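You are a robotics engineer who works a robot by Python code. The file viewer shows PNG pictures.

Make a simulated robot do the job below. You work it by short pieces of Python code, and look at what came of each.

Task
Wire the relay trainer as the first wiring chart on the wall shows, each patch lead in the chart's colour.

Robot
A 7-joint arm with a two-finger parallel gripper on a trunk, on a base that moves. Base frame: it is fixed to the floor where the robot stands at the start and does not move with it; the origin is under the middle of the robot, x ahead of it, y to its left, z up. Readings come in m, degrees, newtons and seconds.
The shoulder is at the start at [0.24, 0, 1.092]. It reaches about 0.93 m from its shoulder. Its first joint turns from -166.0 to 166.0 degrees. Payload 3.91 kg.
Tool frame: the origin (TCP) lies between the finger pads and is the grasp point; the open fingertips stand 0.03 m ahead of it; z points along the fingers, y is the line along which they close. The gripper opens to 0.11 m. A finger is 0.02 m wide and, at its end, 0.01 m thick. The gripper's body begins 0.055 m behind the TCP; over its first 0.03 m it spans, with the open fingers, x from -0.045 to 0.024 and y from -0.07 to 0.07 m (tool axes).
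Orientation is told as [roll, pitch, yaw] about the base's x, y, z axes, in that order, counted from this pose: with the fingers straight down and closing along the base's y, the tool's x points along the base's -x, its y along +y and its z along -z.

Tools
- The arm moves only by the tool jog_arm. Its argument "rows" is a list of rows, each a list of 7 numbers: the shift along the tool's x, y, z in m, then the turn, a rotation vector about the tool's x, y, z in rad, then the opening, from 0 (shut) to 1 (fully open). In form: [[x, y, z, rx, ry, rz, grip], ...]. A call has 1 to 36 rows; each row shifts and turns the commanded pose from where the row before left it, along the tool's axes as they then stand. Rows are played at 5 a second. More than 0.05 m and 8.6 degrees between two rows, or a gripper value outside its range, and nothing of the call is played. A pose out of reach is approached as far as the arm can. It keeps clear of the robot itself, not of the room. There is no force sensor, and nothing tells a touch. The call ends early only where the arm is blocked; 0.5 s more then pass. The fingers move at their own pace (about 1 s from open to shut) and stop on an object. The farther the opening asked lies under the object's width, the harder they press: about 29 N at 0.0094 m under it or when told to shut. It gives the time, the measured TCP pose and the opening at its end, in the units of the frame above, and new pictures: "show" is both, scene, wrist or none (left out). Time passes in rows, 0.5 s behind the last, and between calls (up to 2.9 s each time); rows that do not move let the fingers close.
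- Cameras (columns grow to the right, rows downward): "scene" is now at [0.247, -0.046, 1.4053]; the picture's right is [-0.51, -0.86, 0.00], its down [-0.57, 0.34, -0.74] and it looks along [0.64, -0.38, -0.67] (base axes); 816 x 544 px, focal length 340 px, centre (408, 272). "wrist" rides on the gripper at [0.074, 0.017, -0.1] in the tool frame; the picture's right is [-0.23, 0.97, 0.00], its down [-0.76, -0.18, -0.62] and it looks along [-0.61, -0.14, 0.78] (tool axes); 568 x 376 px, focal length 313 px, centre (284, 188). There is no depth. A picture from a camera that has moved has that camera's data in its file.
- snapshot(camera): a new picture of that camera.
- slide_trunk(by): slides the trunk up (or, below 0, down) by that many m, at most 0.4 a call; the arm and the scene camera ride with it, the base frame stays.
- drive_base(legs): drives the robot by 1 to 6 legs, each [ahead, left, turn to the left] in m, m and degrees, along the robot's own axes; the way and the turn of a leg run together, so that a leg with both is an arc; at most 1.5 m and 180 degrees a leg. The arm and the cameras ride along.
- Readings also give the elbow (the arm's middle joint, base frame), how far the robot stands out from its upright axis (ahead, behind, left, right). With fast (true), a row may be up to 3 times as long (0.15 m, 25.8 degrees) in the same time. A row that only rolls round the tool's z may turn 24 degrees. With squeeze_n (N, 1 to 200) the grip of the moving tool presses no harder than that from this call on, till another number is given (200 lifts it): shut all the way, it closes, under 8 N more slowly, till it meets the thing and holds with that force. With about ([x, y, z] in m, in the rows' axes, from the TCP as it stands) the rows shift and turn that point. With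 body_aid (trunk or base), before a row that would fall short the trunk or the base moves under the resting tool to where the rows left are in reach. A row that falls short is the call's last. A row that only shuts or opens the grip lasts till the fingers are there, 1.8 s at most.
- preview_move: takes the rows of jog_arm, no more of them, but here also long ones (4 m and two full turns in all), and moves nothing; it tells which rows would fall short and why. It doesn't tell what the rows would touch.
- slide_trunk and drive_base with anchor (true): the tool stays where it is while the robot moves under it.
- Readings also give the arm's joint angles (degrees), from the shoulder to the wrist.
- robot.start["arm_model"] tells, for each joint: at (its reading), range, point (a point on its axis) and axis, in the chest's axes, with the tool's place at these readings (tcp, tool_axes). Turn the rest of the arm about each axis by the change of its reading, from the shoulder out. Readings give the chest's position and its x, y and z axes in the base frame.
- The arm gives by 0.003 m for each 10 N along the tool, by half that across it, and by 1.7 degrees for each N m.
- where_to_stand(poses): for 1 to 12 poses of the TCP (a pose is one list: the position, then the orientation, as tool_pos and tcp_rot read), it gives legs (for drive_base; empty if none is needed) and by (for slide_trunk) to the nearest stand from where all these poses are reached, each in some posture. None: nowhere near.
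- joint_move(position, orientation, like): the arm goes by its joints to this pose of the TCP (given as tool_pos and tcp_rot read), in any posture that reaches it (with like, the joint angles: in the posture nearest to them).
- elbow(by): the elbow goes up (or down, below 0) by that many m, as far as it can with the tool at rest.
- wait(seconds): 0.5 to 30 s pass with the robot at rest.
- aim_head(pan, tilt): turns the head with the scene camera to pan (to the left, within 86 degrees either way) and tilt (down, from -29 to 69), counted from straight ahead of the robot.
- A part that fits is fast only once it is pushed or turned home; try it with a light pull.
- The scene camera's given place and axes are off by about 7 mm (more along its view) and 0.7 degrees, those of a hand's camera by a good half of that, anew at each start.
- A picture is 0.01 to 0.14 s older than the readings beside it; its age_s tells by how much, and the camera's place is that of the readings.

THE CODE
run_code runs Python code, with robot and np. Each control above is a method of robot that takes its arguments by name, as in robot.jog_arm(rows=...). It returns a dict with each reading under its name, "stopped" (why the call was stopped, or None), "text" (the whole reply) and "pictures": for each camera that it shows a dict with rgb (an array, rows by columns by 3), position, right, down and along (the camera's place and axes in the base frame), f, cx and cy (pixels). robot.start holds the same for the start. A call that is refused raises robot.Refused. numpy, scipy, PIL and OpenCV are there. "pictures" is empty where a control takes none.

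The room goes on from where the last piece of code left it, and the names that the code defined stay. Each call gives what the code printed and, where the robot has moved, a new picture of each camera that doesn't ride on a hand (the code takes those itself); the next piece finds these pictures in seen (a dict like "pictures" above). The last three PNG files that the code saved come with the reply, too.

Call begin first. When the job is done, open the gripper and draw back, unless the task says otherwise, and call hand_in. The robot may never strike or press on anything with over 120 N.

Request:
begin()

```text
The code runs in /workdir/runs/start0.
t: 0.0
tool_pos: [0.4633, 0.351, 1.1132]
tcp_rot: [0.1, 0.1, 0.0]
grip_width: 0.1101
joint angles: [-111.2, 97.3, 60.0, 109.3, -108.3, -115.2, -4.2]
elbow: [0.1409, 0.3399, 1.1528]
trunk travel left (down, up): [-0.607, 0.075]
robot x, y, heading: [0.0009, 0.0013, 0.2]
stands out: [0.508, 0.34, 0.424, 0.34]
chest position: [0.1396, -0.0003, 1.0928]
chest axes: [[1.0, 0.0, 0.0], [0.0, 1.0, 0.0], [0.0, 0.0, 1.0]]
head pan, tilt: [-30.8, 42.0]
at 0 s; pictures: scene
```

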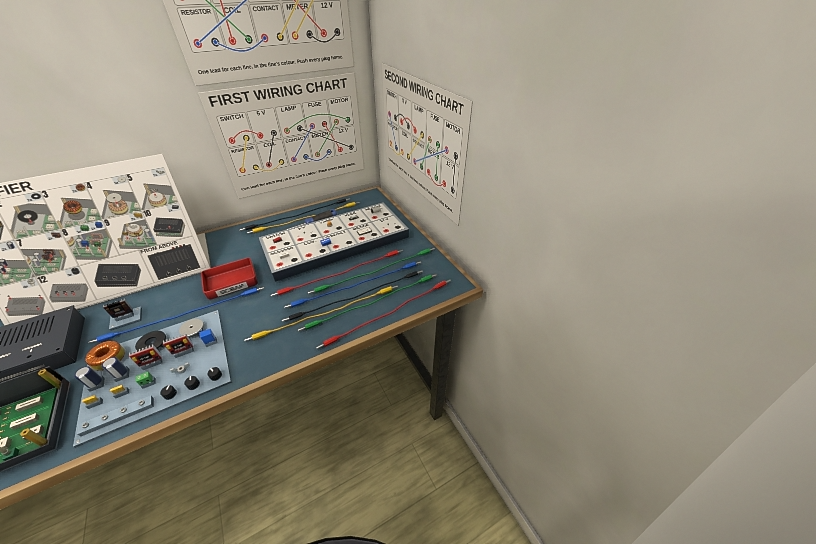

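```python
import json, time
from PIL import Image
print({k:v for k,v in robot.start.items() if k not in ('pictures',)})
p=robot.start['pictures']['scene']
print({k:v for k,v in p.items() if k!='rgb'})
im=Image.fromarray(p['rgb'])
im.crop((170,0,490,230)).resize((1280,920),Image.LANCZOS).save('a.png')
im.crop((200,170,490,370)).resize((1450,1000),Image.LANCZOS).save('b.png')
r=robot.snapshot(camera='wrist')
print(r['text'])
Image.fromarray(r['pictures']['wrist']['rgb']).save('c.png')
```

```text
{'stopped': None, 'text': 't: 0.0\ntool_pos: [0.4633, 0.351, 1.1132]\ntcp_rot: [0.1, 0.1, 0.0]\ngrip_width: 0.1101\njoint angles: [-111.2, 97.3, 60.0, 109.3, -108.3, -115.2, -4.2]\nelbow: [0.1409, 0.3399, 1.1528]\ntrunk travel left (down, up): [-0.607, 0.075]\nrobot x, y, heading: [0.0009, 0.0013, 0.2]\nstands out: [0.508, 0.34, 0.424, 0.34]\nchest position: [0.1396, -0.0003, 1.0928]\nchest axes: [[1.0, 0.0, 0.0], [0.0, 1.0, 0.0], [0.0, 0.0, 1.0]]\nhead pan, tilt: [-30.8, 42.0]', 't': 0.0, 'tool_pos': [0.4633, 0.351, 1.1132], 'tcp_rot': [0.1, 0.1, 0.0], 'grip_width': 0.1101, 'joint angles': [-111.2, 97.3, 60.0, 109.3, -108.3, -115.2, -4.2], 'elbow': [0.1409, 0.3399, 1.1528], 'trunk travel left (down, up)': [-0.607, 0.075], 'robot x, y, heading': [0.0009, 0.0013, 0.2], 'stands out': [0.508, 0.34, 0.424, 0.34], 'chest position': [0.1396, -0.0003, 1.0928], 'chest axes': [[1.0, 0.0, 0.0], [0.0, 1.0, 0.0], [0.0, 0.0, 1.0]], 'head pan, tilt': [-30.8, 42.0], 'arm_model': {'at': [-111.16, 97.27, 60.02, 109.35, -108.26, -115.17, -4.24], 'range': [[-164.0, 164.0], [-66.0, 124.0], [-147.0, 147.0], [2.0, 147.0], [-164.0, 164.0], [-115.0, 115.0], [-172.0, 172.0]], 'point': [[0.1, 0.0, 0.1], [0.1, 0.0, 0.0], [0.0613, 0.0999, 0.0137], [0.0004, 0.342, 0.0631], [0.1022, 0.368, 0.1221], [0.323, 0.3516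, 0.2263], [0.3231, 0.3516, 0.1563]], 'axis': [[0.0, 0.0, -1.0], [0.9326, 0.3609, 0.0], [-0.358, 0.9251, 0.1266], [0.4264, 0.2826, -0.8592], [0.9024, -0.0671, 0.4257], [-0.0741, -0.9972, -0.0001], [0.0005, 0.0, -1.0]], 'slides': [False, False, False, False, False, False, False], 'tcp': [0.3232, 0.3516, 0.0213], 'tool_axes': [[-1.0, 0.0003, -0.0005], [0.0003, 1.0, 0.0], [0.0005, 0.0, -1.0]]}}
{'position': array([ 0.247 , -0.046 ,  1.4053]), 'right': array([-0.5125, -0.8587,  0.    ]), 'down': array([-0.5741,  0.3426, -0.7437]), 'along': array([ 0.6386, -0.3811, -0.6686]), 'f': 340.5, 'cx': 408.0, 'cy': 272.0, 'age_s': 0.033}
taken
at 0 s; pictures: a.png, b.png, c.png
```

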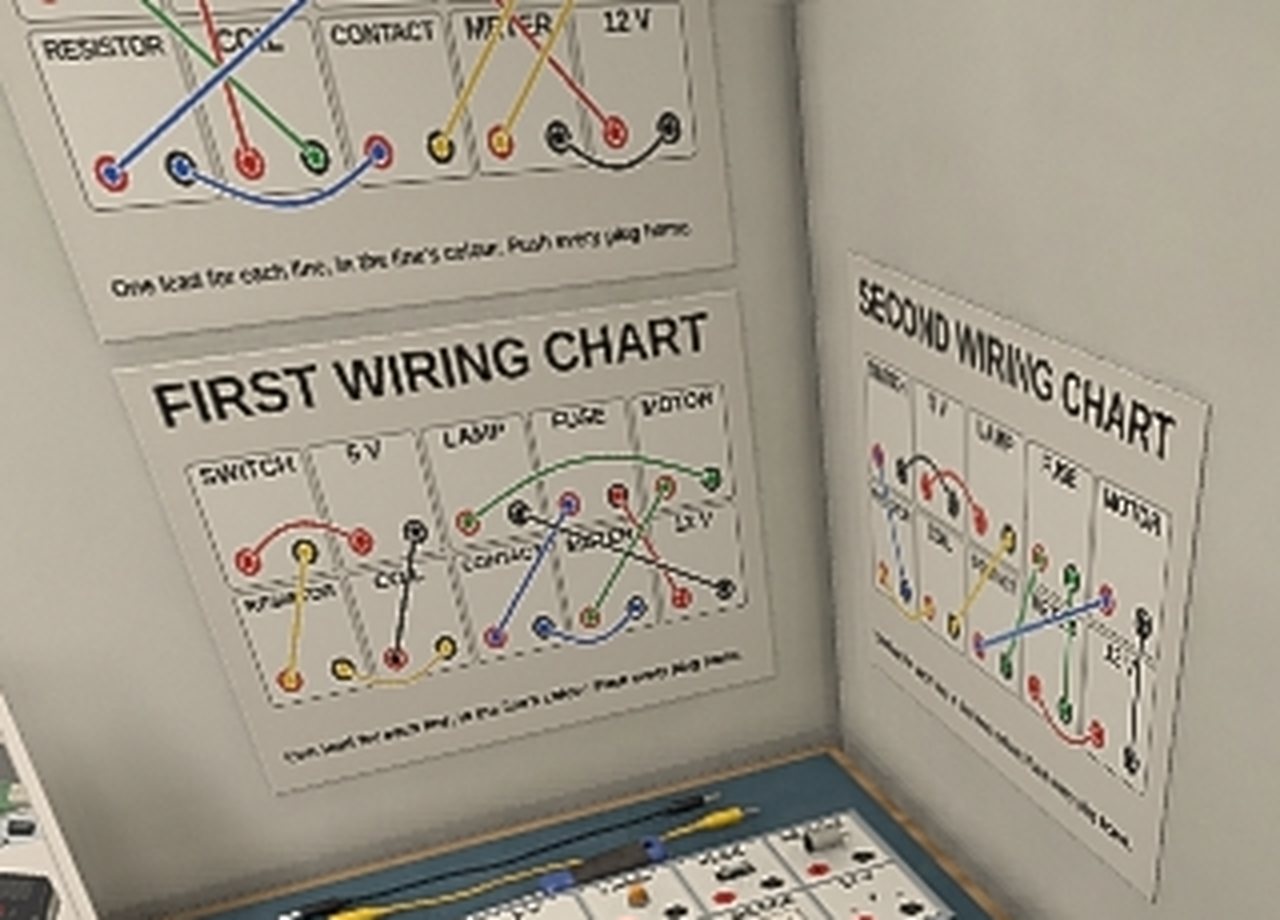

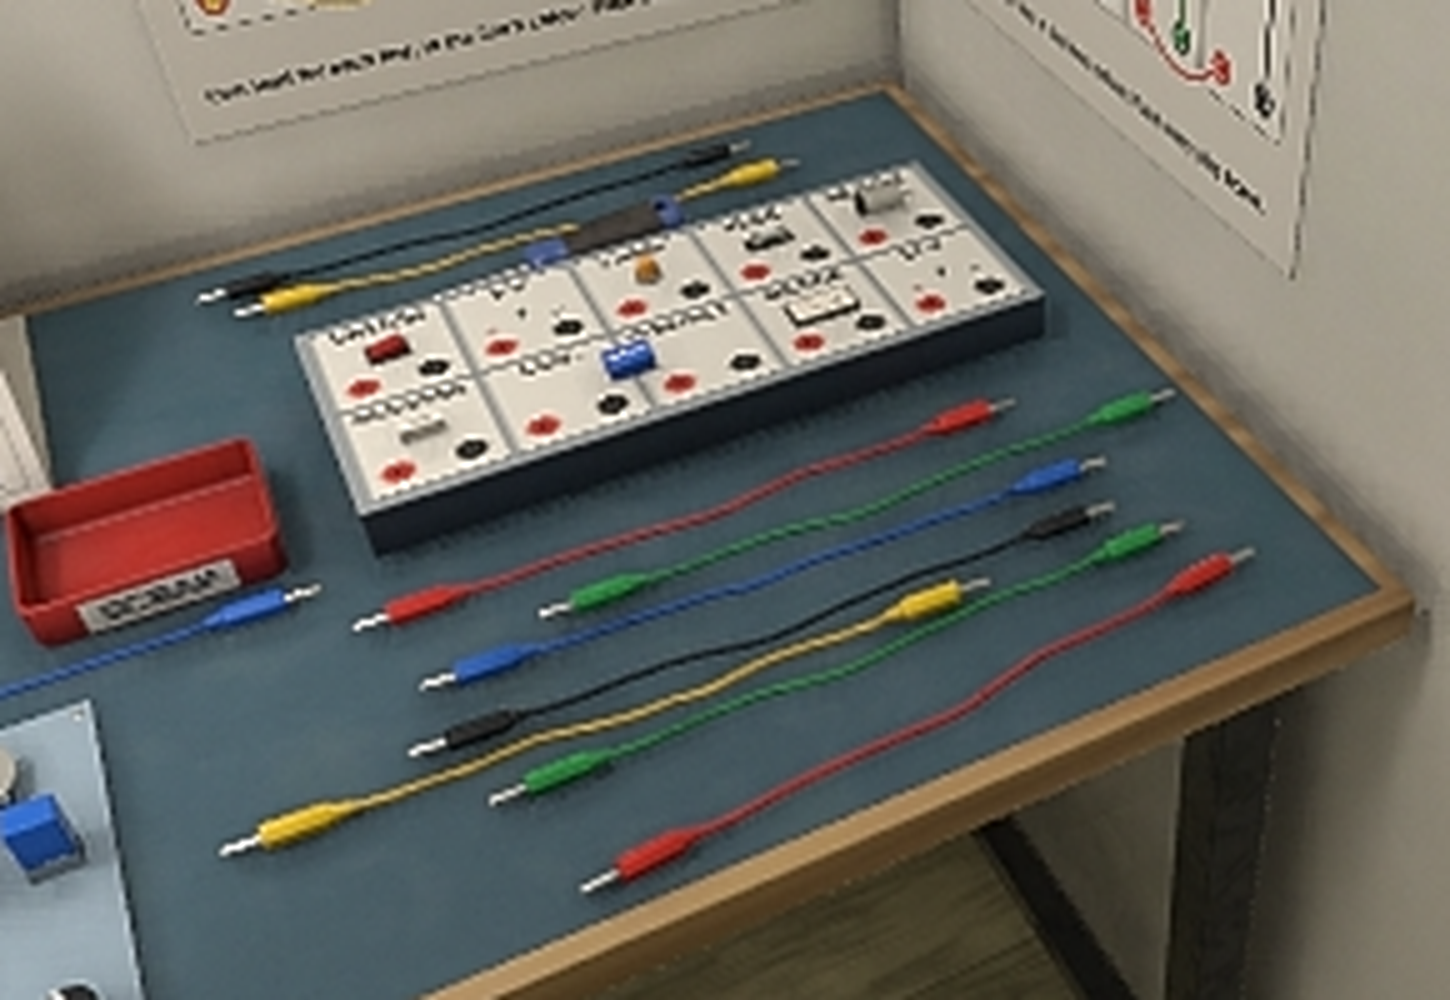

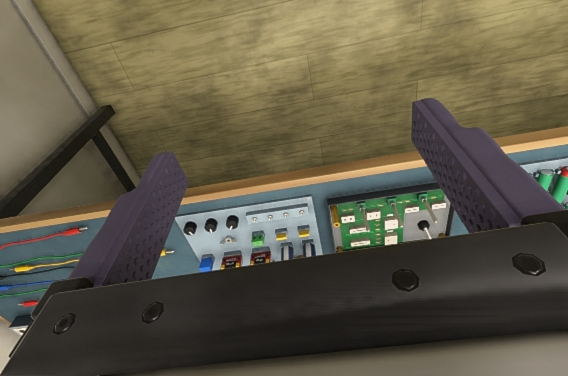

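```python
from scipy.spatial.transform import Rotation as Rot
import cv2, pickle
P0=robot.start['pictures']['scene']
def save(p,name,crop=None,s=1):
    im=Image.fromarray(p['rgb'] if isinstance(p,dict) else p)
    if crop: im=im.crop(crop)
    if s!=1: im=im.resize((int(im.width*s),int(im.height*s)),Image.LANCZOS)
    im.save(name)
def ray(p,u,v):
    d=np.array(p['along'])+np.array(p['right'])*(u-p['cx'])/p['f']+np.array(p['down'])*(v-p['cy'])/p['f']
    return np.array(p['position']),d/np.linalg.norm(d)
def onz(p,u,v,z):
    o,d=ray(p,u,v); return o+d*(z-o[2])/d[2]
def proj(p,X):
    d=np.array(X)-np.array(p['position'])
    z=d@np.array(p['along'])
    return np.stack([p['cx']+p['f']*(d@np.array(p['right']))/z,p['cy']+p['f']*(d@np.array(p['down']))/z],-1)
def tri(obs):
    A=np.zeros((3,3));b=np.zeros(3)
    for p,u,v in obs:
        o,d=ray(p,u,v);M=np.eye(3)-np.outer(d,d);A+=M;b+=M@o
    X=np.linalg.solve(A,b)
    return X,[np.round(proj(p,X)-[u,v],1).tolist() for p,u,v in obs]
r=robot.aim_head(pan=-15,tilt=10); P1=r['pictures']['scene']; save(P1,'a.png')
r=robot.aim_head(pan=30,tilt=40); P2=r['pictures']['scene']; save(P2,'b.png')
r=robot.aim_head(pan=-70,tilt=55); P3=r['pictures']['scene']; save(P3,'c.png')
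r=robot.aim_head(pan=-20,tilt=42); P4=r['pictures']['scene']
print(r['text'])
```

```text
t: 6.6
tool_pos: [0.4633, 0.351, 1.1132]
tcp_rot: [0.1, 0.1, 0.0]
grip_width: 0.1101
joint angles: [-111.2, 97.3, 60.0, 109.3, -108.3, -115.2, -4.2]
elbow: [0.1409, 0.3399, 1.1528]
trunk travel left (down, up): [-0.607, 0.075]
robot x, y, heading: [0.0009, 0.0013, 0.2]
stands out: [0.508, 0.34, 0.424, 0.34]
chest position: [0.1396, -0.0003, 1.0928]
chest axes: [[1.0, 0.0, 0.0], [0.0, 1.0, 0.0], [0.0, 0.0, 1.0]]
head pan, tilt: [-20.0, 41.9]
at 7 s; pictures: scene, a.png, b.png, c.png
```

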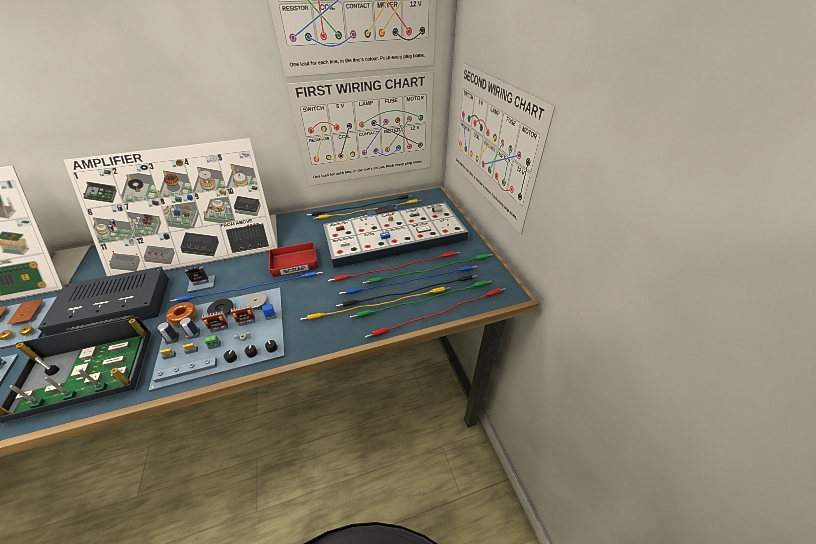

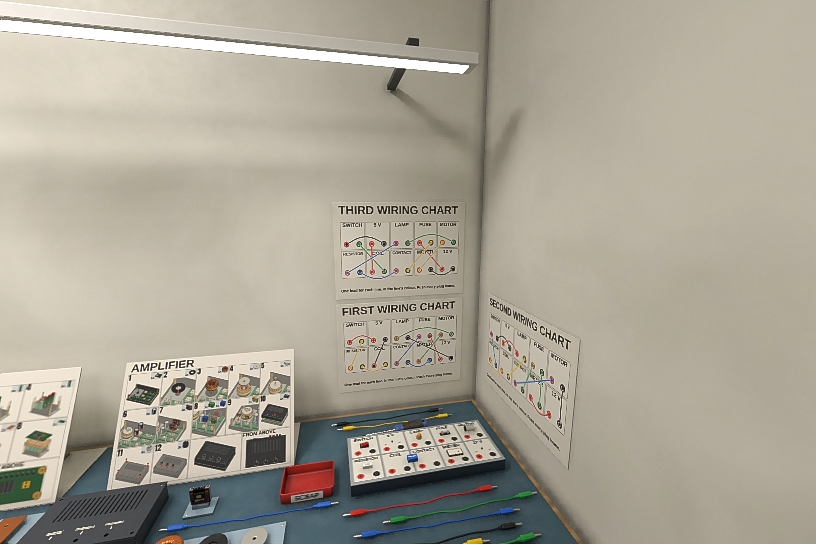

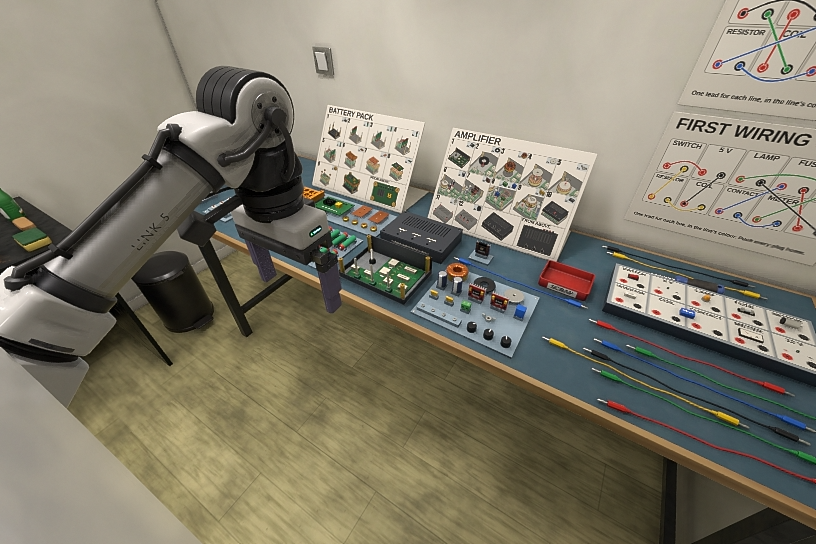

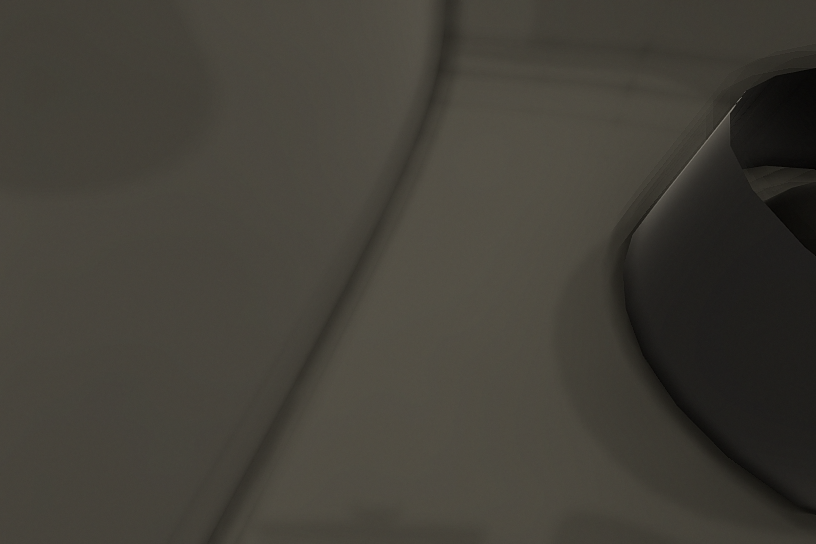

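```python
np.set_printoptions(precision=4,suppress=True,linewidth=160)
print('leg foot',onz(P0,437,418,0))
print('wall base',onz(P0,448,405,0),onz(P0,530,535,0))
for z in (0.70,0.75,0.8,0.85,0.9):
    print(z,onz(P0,483,291,z),onz(P0,379,187,z),onz(P0,0,492,z),onz(P0,262,237,z+.03),onz(P0,409,229,z+.03))
r=robot.slide_trunk(by=-0.15)
r=robot.snapshot(camera='scene');P5=r['pictures']['scene']
print(P5['position'],P4['position'])
save(P4,'a.png',(280,170,560,350),5);save(P5,'b.png',(280,130,560,310),5)
```

```text
leg foot [ 0.7434 -0.4834  0.    ]
wall base [ 0.7659 -0.5561  0.    ] [ 0.26   -0.5255  0.    ]
0.7 [ 0.7373 -0.5934  0.7   ] [ 1.4527 -0.6207  0.7   ] [0.7882 0.4875 0.7   ] [ 1.2932 -0.1009  0.73  ] [ 1.0808 -0.5476  0.73  ]
0.75 [ 0.7026 -0.5546  0.75  ] [ 1.3672 -0.5799  0.75  ] [0.7498 0.4497 0.75  ] [ 1.2157 -0.0968  0.78  ] [ 1.0191 -0.5105  0.78  ]
0.8 [ 0.6678 -0.5158  0.8   ] [ 1.2817 -0.5392  0.8   ] [0.7115 0.4118 0.8   ] [ 1.1383 -0.0928  0.83  ] [ 0.9574 -0.4733  0.83  ]
0.85 [ 0.6331 -0.477   0.85  ] [ 1.1962 -0.4984  0.85  ] [0.6731 0.374  0.85  ] [ 1.0608 -0.0887  0.88  ] [ 0.8956 -0.4362  0.88  ]
0.9 [ 0.5983 -0.4382  0.9   ] [ 1.1108 -0.4577  0.9   ] [0.6347 0.3362 0.9   ] [ 0.9833 -0.0846  0.93  ] [ 0.8339 -0.3991  0.93  ]
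[ 0.2544 -0.0307  1.2575] [ 0.2543 -0.0307  1.4053]
at 9 s; pictures: scene, a.png, b.png
```

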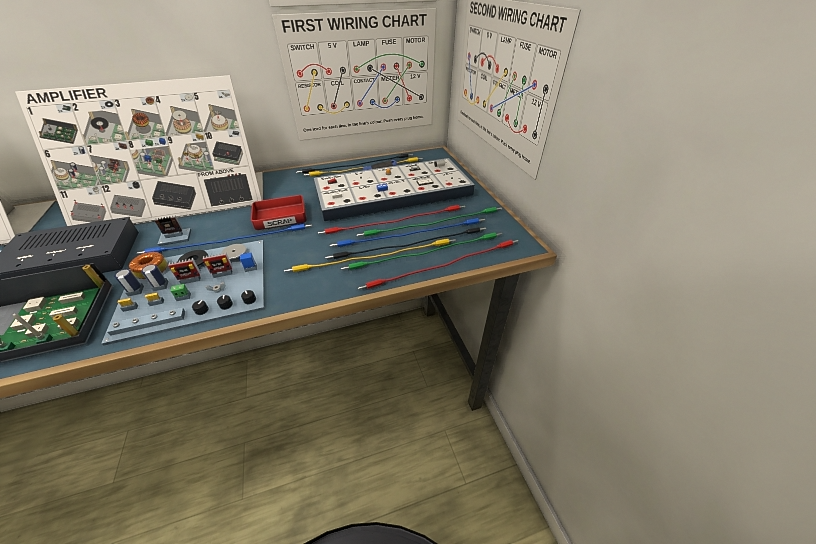

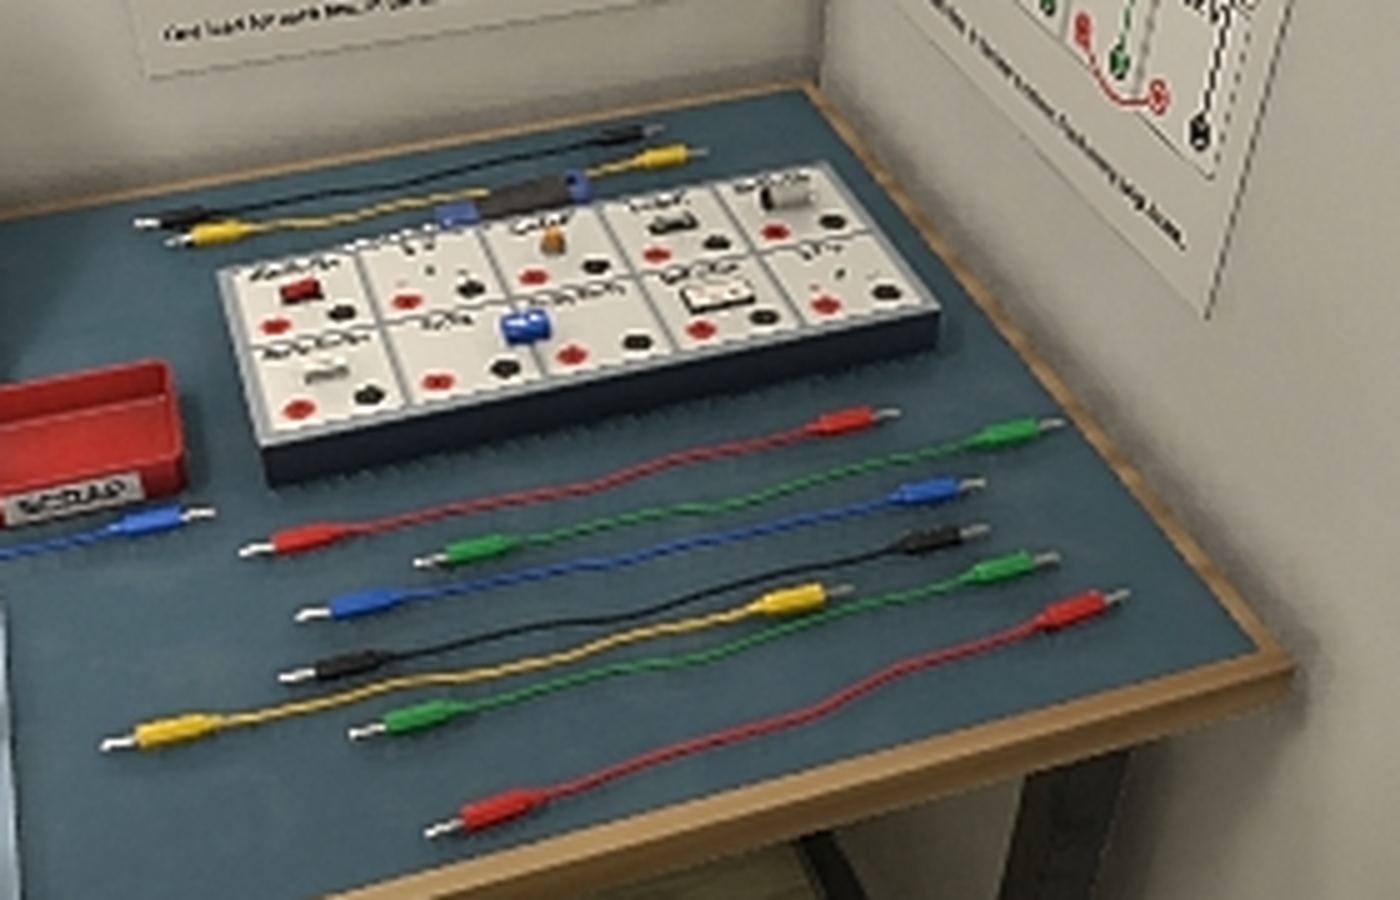

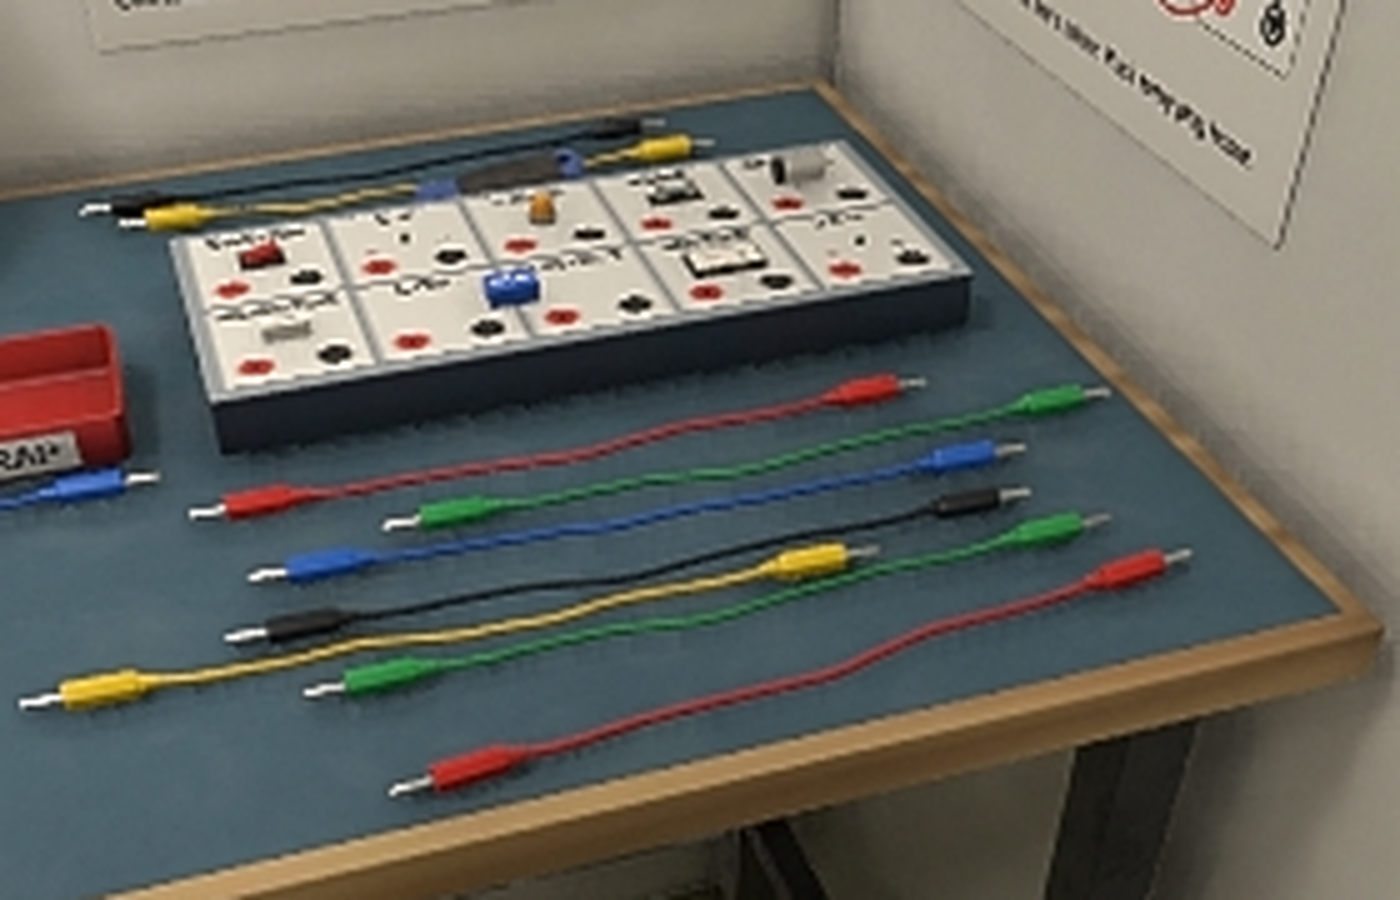

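```python
def t2(a,b):
    return tri([(P4,280+a[0]/5-.5,170+a[1]/5-.5),(P5,280+b[0]/5-.5,130+b[1]/5-.5)])
for n,a,b in [('desk near corner inner',(1258,648),(1343,607)),('desk far',(808,85),(820,85)),('red plug L',(465,820),(432,778)),('red plug R',(1103,600),(1163,563)),('yel L',(136,738),(62,695)),('panel NL',(262,447),(215,403)),('panel NR',(940,310),(972,275)),('panel FL',(217,270),(170,238)),('panel FR',(828,163),(843,142)),('panel bottom',(268,485),(223,452)),('chart2 corner',(1207,318),(1280,248)),('chart1 corner',(150,78),(100,52)),('blk L',(160,220),(112,208)),('blk R',(645,130),(643,125))]:
    print(n,*t2(a,b))
```

```text
desk near corner inner [ 0.6844 -0.5024  0.8094] [[0.0, -0.0], [-0.0, -0.0]]
desk far [ 1.2805 -0.5322  0.8051] [[-0.2, -0.0], [0.3, 0.0]]
red plug L [ 0.7166 -0.1152  0.8079] [[-0.5, 0.1], [0.6, -0.1]]
red plug R [ 0.7435 -0.4538  0.8033] [[-0.1, -0.0], [0.1, 0.0]]
yel L [0.8116 0.0125 0.8094] [[-0.0, -0.0], [0.0, -0.0]]
panel NL [ 0.9677 -0.0782  0.8343] [[0.0, -0.0], [-0.0, 0.0]]
panel NR [ 0.9544 -0.4674  0.8366] [[-0.1, -0.0], [0.2, 0.0]]
panel FL [ 1.1354 -0.083   0.8381] [[-0.1, 0.0], [0.1, 0.0]]
panel FR [ 1.1261 -0.4747  0.8368] [[-0.3, -0.0], [0.4, 0.0]]
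panel bottom [ 0.9709 -0.0777  0.8055] [[0.0, -0.0], [-0.0, 0.0]]
chart2 corner [ 0.8214 -0.5415  0.9018] [[-0.0, -0.0], [0.0, 0.0]]
chart1 corner [ 1.3234 -0.0756  0.8712] [[-0.2, 0.0], [0.2, -0.0]]
blk L [ 1.2639 -0.0608  0.8013] [[-0.1, 0.0], [0.1, -0.0]]
blk R [ 1.2584 -0.3972  0.8057] [[-0.2, -0.0], [0.2, 0.0]]
at 9 s; pictures: none, as the robot has not moved
```

```python
R0=np.diag([-1.,1,-1])
def Rof(rpy): return Rot.from_euler('xyz',rpy,degrees=True).as_matrix()@R0
def rpyof(R): return Rot.from_matrix(R@R0.T).as_euler('xyz',degrees=True)
S={'r':None,'g':1.0}
def upd(r):
    S['r']=r
    if r.get('stopped'): print('STOPPED:',r['stopped'])
    return r
def pose(r=None):
    r=r or S['r']; return np.array(r['tool_pos']),Rof(r['tcp_rot'])
def st(r=None):
    r=r or S['r']; print('t',r['t'],'pos',r['tool_pos'],'rot',r['tcp_rot'],'w',r['grip_width'],'q',r['joint angles'],'elb',r['elbow'])
AM=robot.start['arm_model']
q0=np.array(AM['at']);PT=np.array(AM['point']);AX=np.array(AM['axis']);AX/=np.linalg.norm(AX,axis=1)[:,None]
QR=np.array(AM['range']);TCP0=np.array(AM['tcp']);TA0=np.array(AM['tool_axes']).T
def fk(q,chest=np.zeros(3),Rc=np.eye(3)):
    R=np.eye(3);t=np.zeros(3);pts=[];axs=[]
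    for i in range(7):
        pts.append(R@PT[i]+t);axs.append(R@AX[i])
        Ri=Rot.from_rotvec(AX[i]*np.radians(q[i]-q0[i])).as_matrix()
        t=t+R@(PT[i]-Ri@PT[i]);R=R@Ri
    return Rc@(R@TCP0+t)+chest,Rc@R@TA0,np.array(pts)@Rc.T+chest,np.array(axs)@Rc.T
r=upd(robot.slide_trunk(by=0.19));print(r['text'])
r=upd(robot.drive_base(legs=[[0.25,-0.08,0]]));print(r['text'])
r=upd(robot.aim_head(pan=-15,tilt=42));P6=r['pictures']['scene']
print(fk(r['joint angles'],np.array(r['chest position']),np.array(r['chest axes']).T)[0])
```

```text
t: 12.1
tool_pos: [0.4644, 0.3522, 1.1528]
tcp_rot: [0.1, 0.1, 0.0]
grip_width: 0.1101
joint angles: [-111.2, 96.9, 60.2, 109.6, -108.0, -115.1, -4.3]
elbow: [0.1401, 0.3437, 1.1943]
trunk travel left (down, up): [-0.647, 0.035]
robot x, y, heading: [0.0009, 0.0013, 0.2]
stands out: [0.508, 0.34, 0.424, 0.34]
chest position: [0.1397, -0.0, 1.1344]
chest axes: [[1.0, 0.0, -0.0002], [0.0, 1.0, 0.0], [0.0002, 0.0, 1.0]]
head pan, tilt: [-20.0, 41.9]
t: 14.3
tool_pos: [0.7137, 0.273, 1.1539]
tcp_rot: [0.1, 0.1, 0.0]
grip_width: 0.1101
joint angles: [-111.2, 96.9, 60.2, 109.6, -108.0, -115.1, -4.3]
elbow: [0.389, 0.2617, 1.1966]
trunk travel left (down, up): [-0.65, 0.033]
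robot x, y, heading: [0.25, -0.0789, 0.3]
stands out: [0.508, 0.34, 0.424, 0.34]
chest position: [0.3897, -0.0788, 1.1341]
chest axes: [[1.0, -0.0002, -0.0002], [0.0002, 1.0, 0.0001], [0.0002, -0.0001, 1.0]]
head pan, tilt: [-20.0, 42.0]
[0.7131 0.2728 1.1528]
at 15 s; pictures: scene
```

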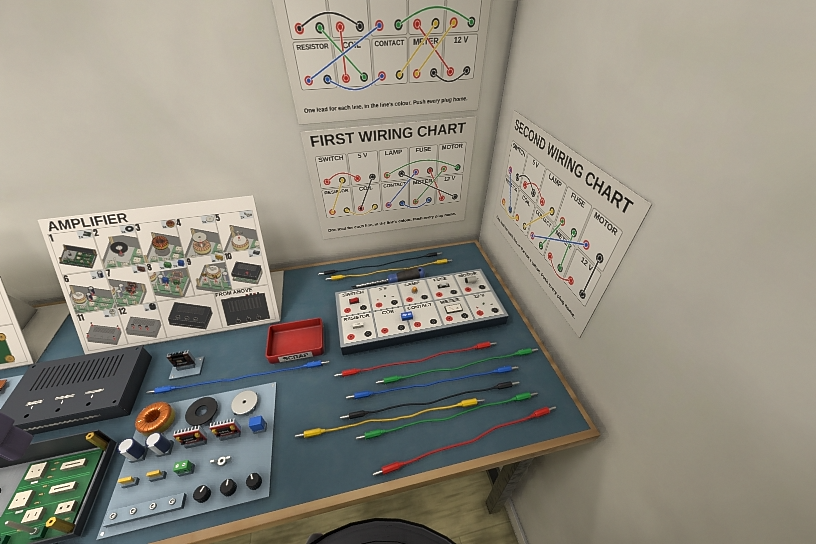

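```python
from scipy.spatial.transform import Slerp
def mkrows(p0,Ra,wps,g,step=0.03,ang=7.0):
    rows=[];p=p0.copy();R=Ra.copy()
    for w in wps:
        p1,R1=np.array(w[0],float),w[1]
        gg=w[2] if len(w)>2 and w[2] is not None else g
        stp=w[3] if len(w)>3 else step
        rv=Rot.from_matrix(R.T@R1).as_rotvec()
        n=max(1,int(np.ceil(max(np.linalg.norm(p1-p)/stp,np.degrees(np.linalg.norm(rv))/ang)-1e-9)))
        dp=(p1-p)/n;dR=Rot.from_rotvec(rv/n).as_matrix()
        for i in range(n):
            rows.append([*(R.T@dp),*(rv/n),gg]);R=R@dR;p=p+dp
        g=gg
    return [[float(x) for x in r] for r in rows],g
def go(wps,step=0.03,ang=7.0,show=None,base=None,quiet=False,**kw):
    p,R=base if base is not None else pose()
    rows,g=mkrows(p,R,wps,S['g'],step,ang)
    for i in range(0,len(rows),36):
        last=i+36>=len(rows)
        a=dict(rows=rows[i:i+36],**kw)
        if last and show: a['show']=show
        r=upd(robot.jog_arm(**a));S['g']=rows[i:i+36][-1][6]
        if r['stopped']: print(r['text']);break
    if not quiet: st()
    return r
def prev(wps):
    p,R=pose();rows,g=mkrows(p,R,wps,S['g'],1.0,90)
    r=robot.preview_move(rows=rows);print(r['text']);return r
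def snap(c='wrist'):
    r=robot.snapshot(camera=c);p=r['pictures'][c];p['tool']=pose();return p
wps=[([0.75,0.0,1.15],Rof([0,0,0])),([0.90,-0.22,1.08],Rof([0,-20,0]))]
prev(wps)
```

```text
every row is in reach
at 15 s; pictures: scene
```

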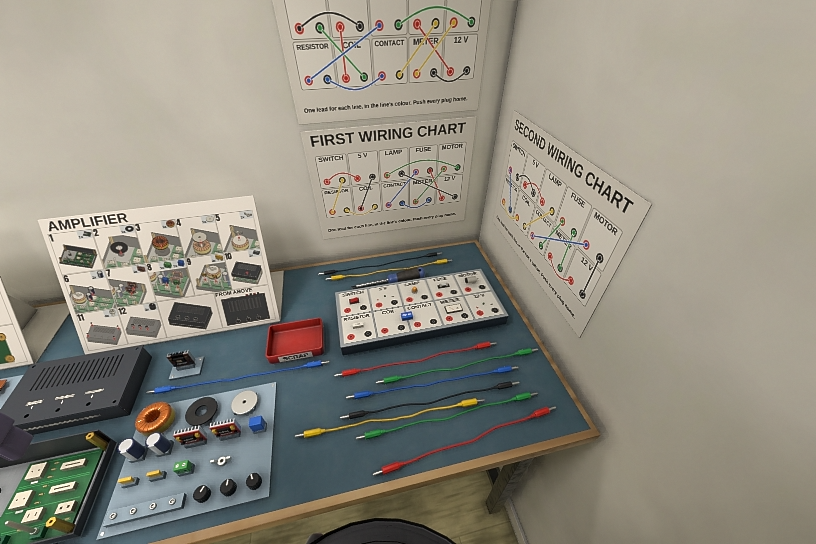

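```python
go([([0.82,0.15,1.12],Rof([0,-10,0])),([0.92,-0.22,1.06],Rof([0,-20,0]))])
W0=snap();save(W0,'a.png',s=2)
print({k:v for k,v in W0.items() if k!='rgb'})
```

```text
t 19.7 pos [0.9179, -0.2211, 1.0611] rot [0.2, -19.9, 0.2] w 0.1101 q [-43.2, 107.4, 79.5, 123.3, -90.5, -86.2, -82.5] elb [0.7629, 0.1302, 1.2477]
{'position': array([ 0.8152, -0.2037,  1.1315]), 'right': array([0.2095, 0.9747, 0.0778]), 'down': array([ 0.507 , -0.1763,  0.8438]), 'along': array([ 0.8361, -0.1373, -0.531 ]), 'f': 312.7, 'cx': 284.0, 'cy': 188.0, 'age_s': 0.046, 'tool': (array([ 0.9179, -0.2211,  1.0611]), array([[-0.9403, -0.0047,  0.3404],
       [-0.0033,  1.    ,  0.0047],
       [-0.3404,  0.0033, -0.9403]]))}
at 20 s; pictures: scene, a.png
```

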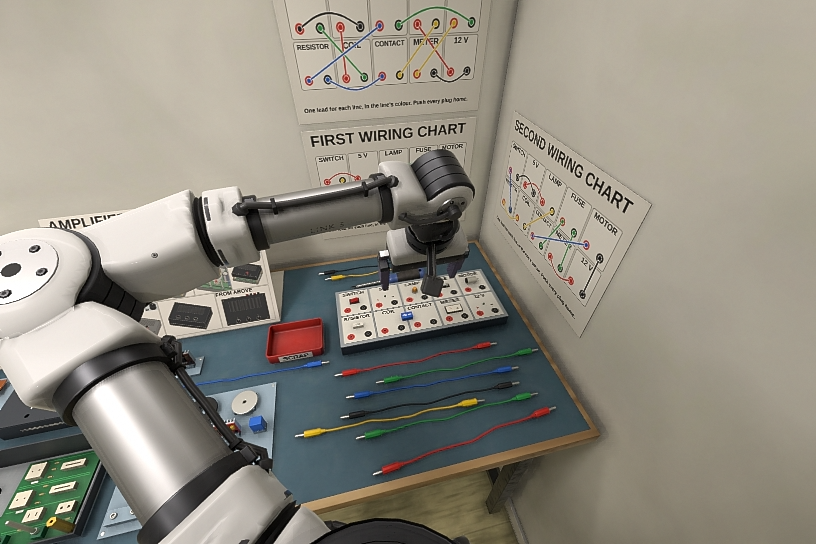

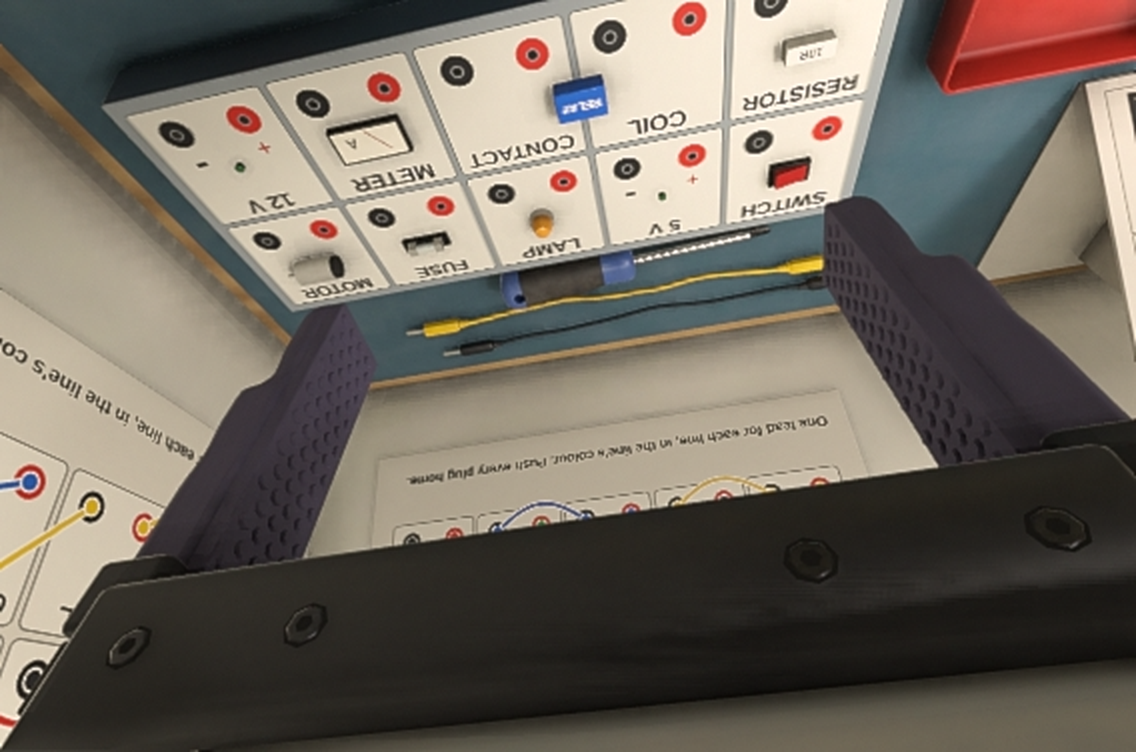

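```python
go([([1.08,-0.24,1.04],Rof([0,-55,0]))])
W1=snap();Image.fromarray(W1['rgb'][::-1,::-1]).resize((1704,1128),Image.LANCZOS).save('a.png')
```

```text
t 21.3 pos [1.0804, -0.2428, 1.0403] rot [-0.2, -55.0, -0.2] w 0.1101 q [-35.6, 104.6, 96.1, 113.6, -44.6, -71.9, -91.5] elb [0.7953, 0.0963, 1.2252]
at 21 s; pictures: scene, a.png
```

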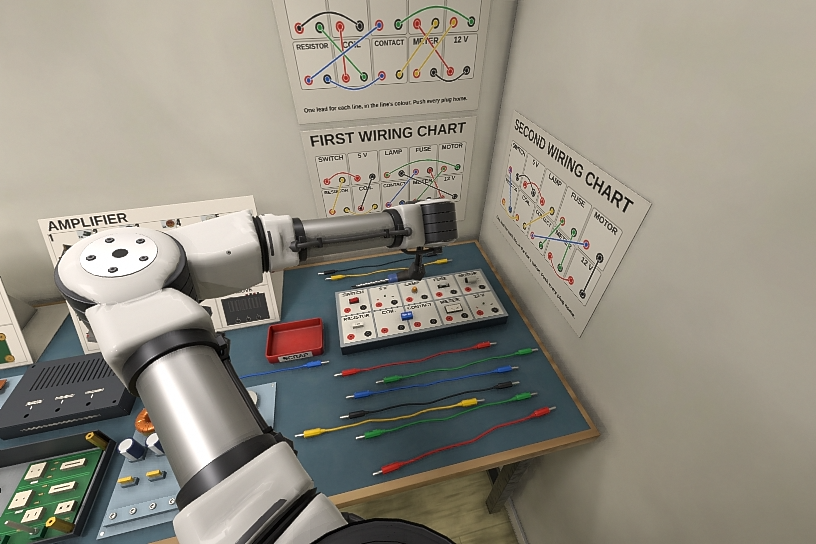

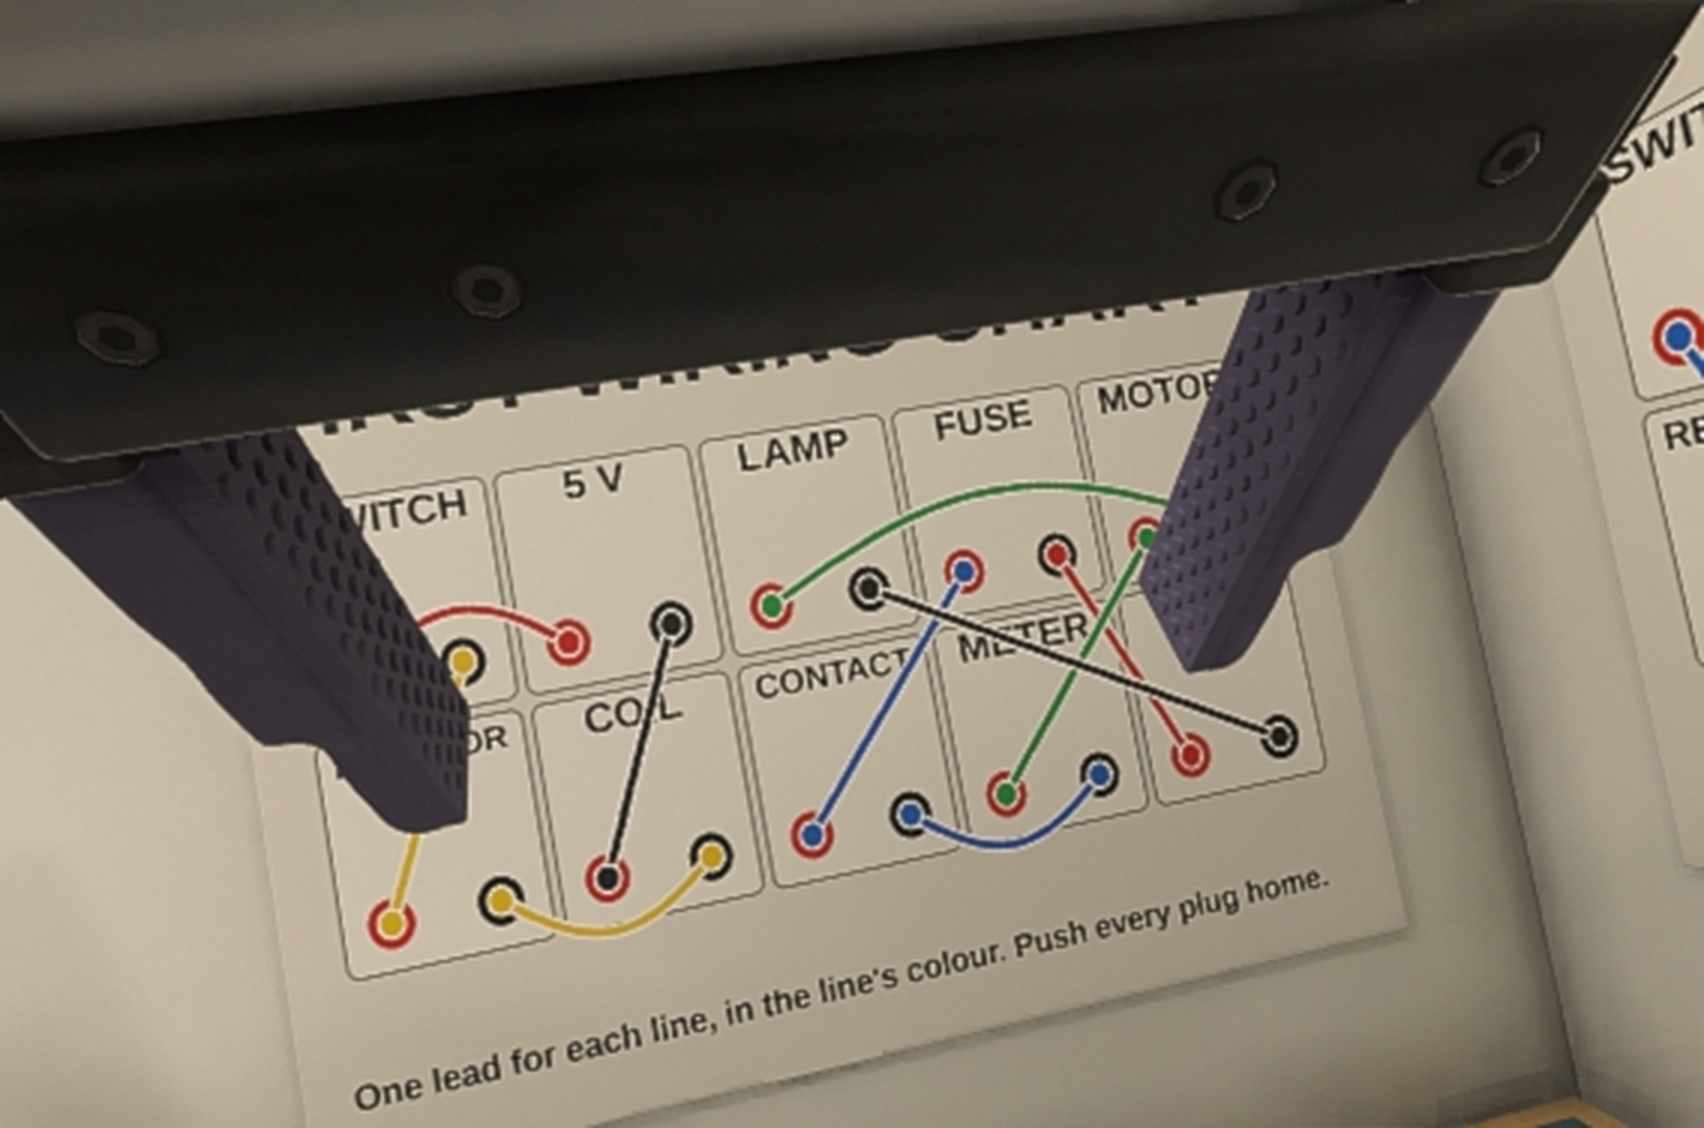

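```python
CAL=[]
poses=[([1.03,-0.27,1.02],[0,0,0]),([1.02,-0.17,0.94],[0,0,0]),([1.02,-0.36,0.94],[0,0,0]),([1.05,-0.36,0.94],[0,-30,0]),([1.05,-0.2,0.94],[0,-30,0]),([1.03,-0.25,0.95],[0,-15,-50])]
for p,o in poses:
    r=go([(p,Rof(o))])
    if r['stopped']: break
    upd(robot.wait(seconds=0.5))
    CAL.append(snap())
def mosaic(ps,name,nc=2,s=1):
    ims=[p['rgb'] if isinstance(p,dict) else p for p in ps]
    while len(ims)%nc: ims.append(np.zeros_like(ims[0]))
    save(np.vstack([np.hstack(ims[i:i+nc]) for i in range(0,len(ims),nc)]),name,s=s)
mosaic(CAL,'a.png')
```

```text
t 23.5 pos [1.0304, -0.269, 1.021] rot [-0.3, -0.4, -0.1] w 0.1101 q [-23.7, 101.3, 88.5, 84.8, -100.9, -92.1, -61.3] elb [0.8276, 0.0317, 1.203]
t 25.3 pos [1.0195, -0.1692, 0.9394] rot [-0.2, 0.0, -0.1] w 0.1101 q [-38.0, 94.1, 92.7, 95.4, -93.9, -86.7, -57.0] elb [0.7956, 0.1167, 1.1602]
t 27.9 pos [1.0216, -0.3599, 0.9399] rot [0.1, 0.1, 0.3] w 0.1101 q [-11.5, 95.9, 94.2, 78.8, -96.6, -87.1, -67.4] elb [0.8472, -0.0433, 1.1585]
t 29.7 pos [1.05, -0.3599, 0.9388] rot [-0.3, -29.6, 0.2] w 0.1101 q [-15.0, 99.7, 101.4, 95.4, -68.5, -73.6, -86.2] elb [0.842, -0.0182, 1.1872]
t 31.9 pos [1.0496, -0.2001, 0.9433] rot [0.2, -30.1, -0.2] w 0.1101 q [-38.5, 103.1, 101.1, 109.6, -68.4, -66.9, -78.7] elb [0.7881, 0.112, 1.2086]
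t 34.5 pos [1.0315, -0.2513, 0.949] rot [0.1, -15.3, -50.2] w 0.1101 q [-34.5, 99.3, 96.0, 98.5, -94.7, -67.9, -13.8] elb [0.8024, 0.0927, 1.1831]
at 35 s; pictures: scene, a.png
```

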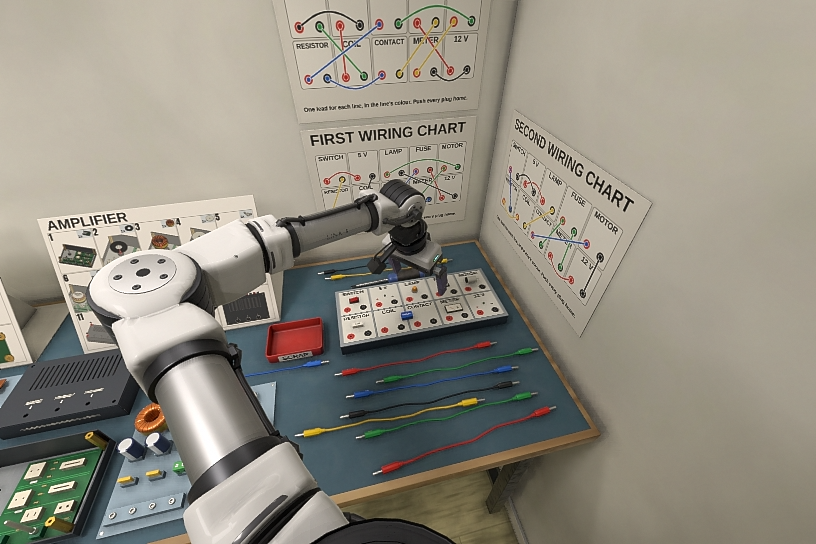

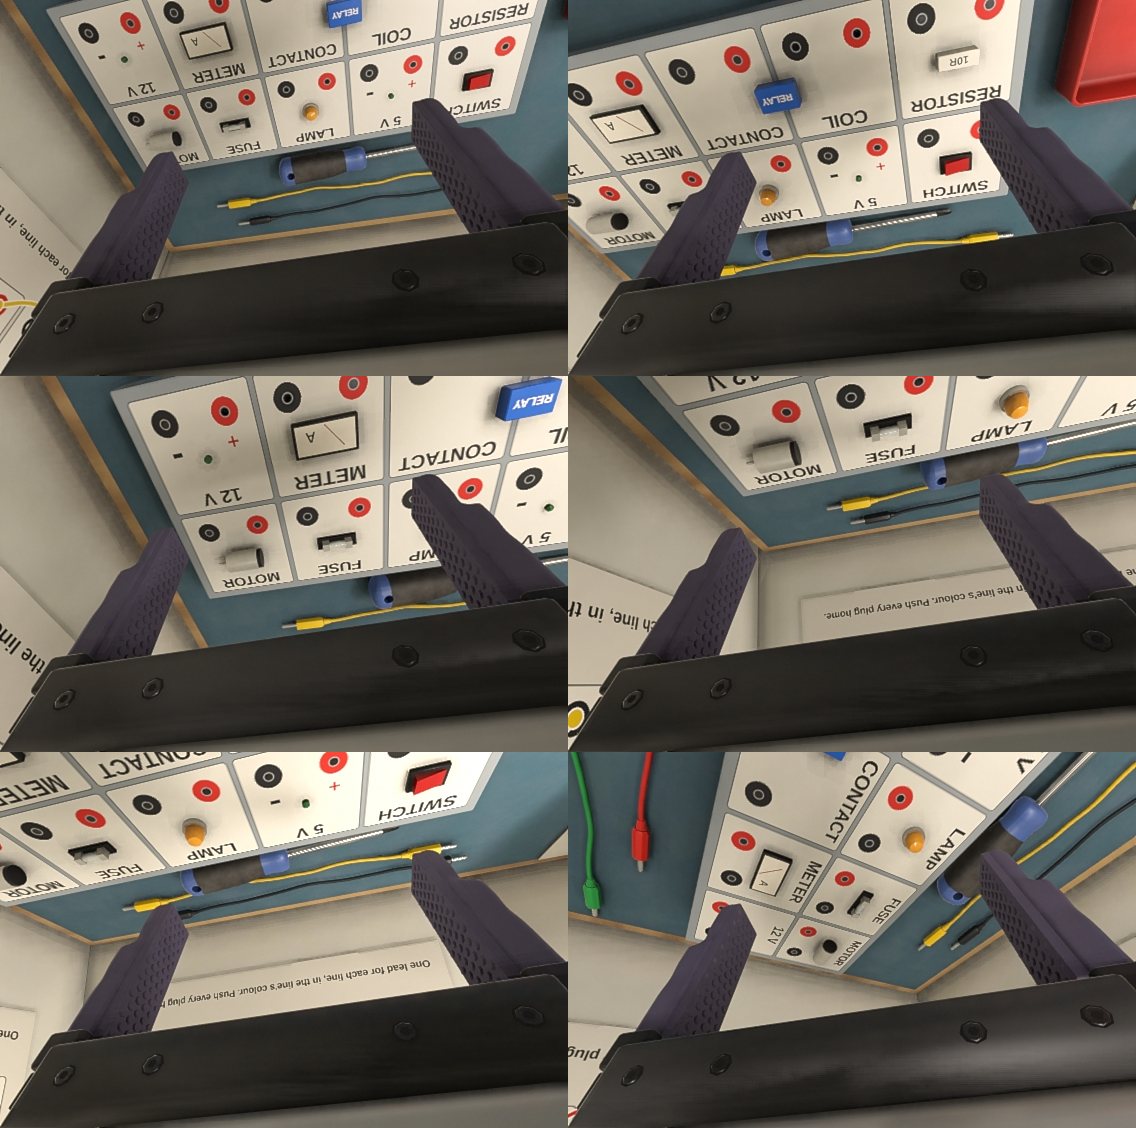

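```python
poses=[([0.98,-0.30,0.92],[0,-10,-70]),([0.98,-0.15,0.92],[0,-25,-60]),([0.97,-0.15,0.90],[0,-35,0]),([0.97,-0.27,0.90],[0,-35,0]),([0.97,-0.38,0.90],[0,-35,0]),([0.98,-0.30,0.93],[0,-10,45]),([0.98,-0.2,0.93],[20,-10,20]),([0.94,-0.27,1.03],[0,5,0])]
n0=len(CAL)
for p,o in poses:
    r=go([(p,Rof(o))])
    if r['stopped']: break
    upd(robot.wait(seconds=0.5))
    CAL.append(snap())
mosaic(CAL[n0:],'a.png')
```

```text
t 36.0 pos [0.9792, -0.2997, 0.9198] rot [0.2, -9.9, -70.2] w 0.1101 q [-28.4, 97.1, 98.1, 101.1, -95.0, -70.8, -1.7] elb [0.8241, 0.0615, 1.1772]
t 38.0 pos [0.9795, -0.151, 0.9211] rot [-0.5, -24.9, -60.1] w 0.1101 q [-57.3, 91.8, 96.4, 114.2, -90.9, -58.5, 3.7] elb [0.7115, 0.2041, 1.1484]
t 40.7 pos [0.9715, -0.1505, 0.9003] rot [0.2, -35.1, 0.0] w 0.1101 q [-53.3, 86.6, 99.6, 128.7, -46.4, -77.9, -81.6] elb [0.7305, 0.1893, 1.1057]
t 42.5 pos [0.9685, -0.2689, 0.8981] rot [-0.4, -35.3, 0.3] w 0.1101 q [-33.6, 84.1, 97.0, 121.8, -45.9, -86.8, -90.8] elb [0.8075, 0.0919, 1.0904]
t 44.3 pos [0.9715, -0.3796, 0.9036] rot [-0.1, -34.7, 0.1] w 0.1101 q [-15.4, 83.5, 94.3, 108.7, -47.8, -90.5, -94.4] elb [0.8432, -0.0199, 1.0872]
t 46.9 pos [0.9791, -0.3014, 0.9291] rot [0.1, -10.1, 44.9] w 0.1101 q [-20.6, 82.6, 84.5, 98.0, -74.6, -101.7, -120.2] elb [0.8367, 0.0167, 1.0966]
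t 48.9 pos [0.9812, -0.1991, 0.93] rot [20.2, -9.7, 20.2] w 0.1101 q [-26.6, 94.9, 98.5, 98.6, -84.9, -101.4, -93.1] elb [0.8252, 0.0484, 1.1726]
t 50.9 pos [0.9396, -0.2697, 1.0319] rot [0.2, 4.9, 0.0] w 0.1101 q [-28.8, 97.7, 82.3, 100.9, -103.7, -97.5, -73.8] elb [0.8192, 0.0649, 1.1941]
at 51 s; pictures: scene, a.png
```

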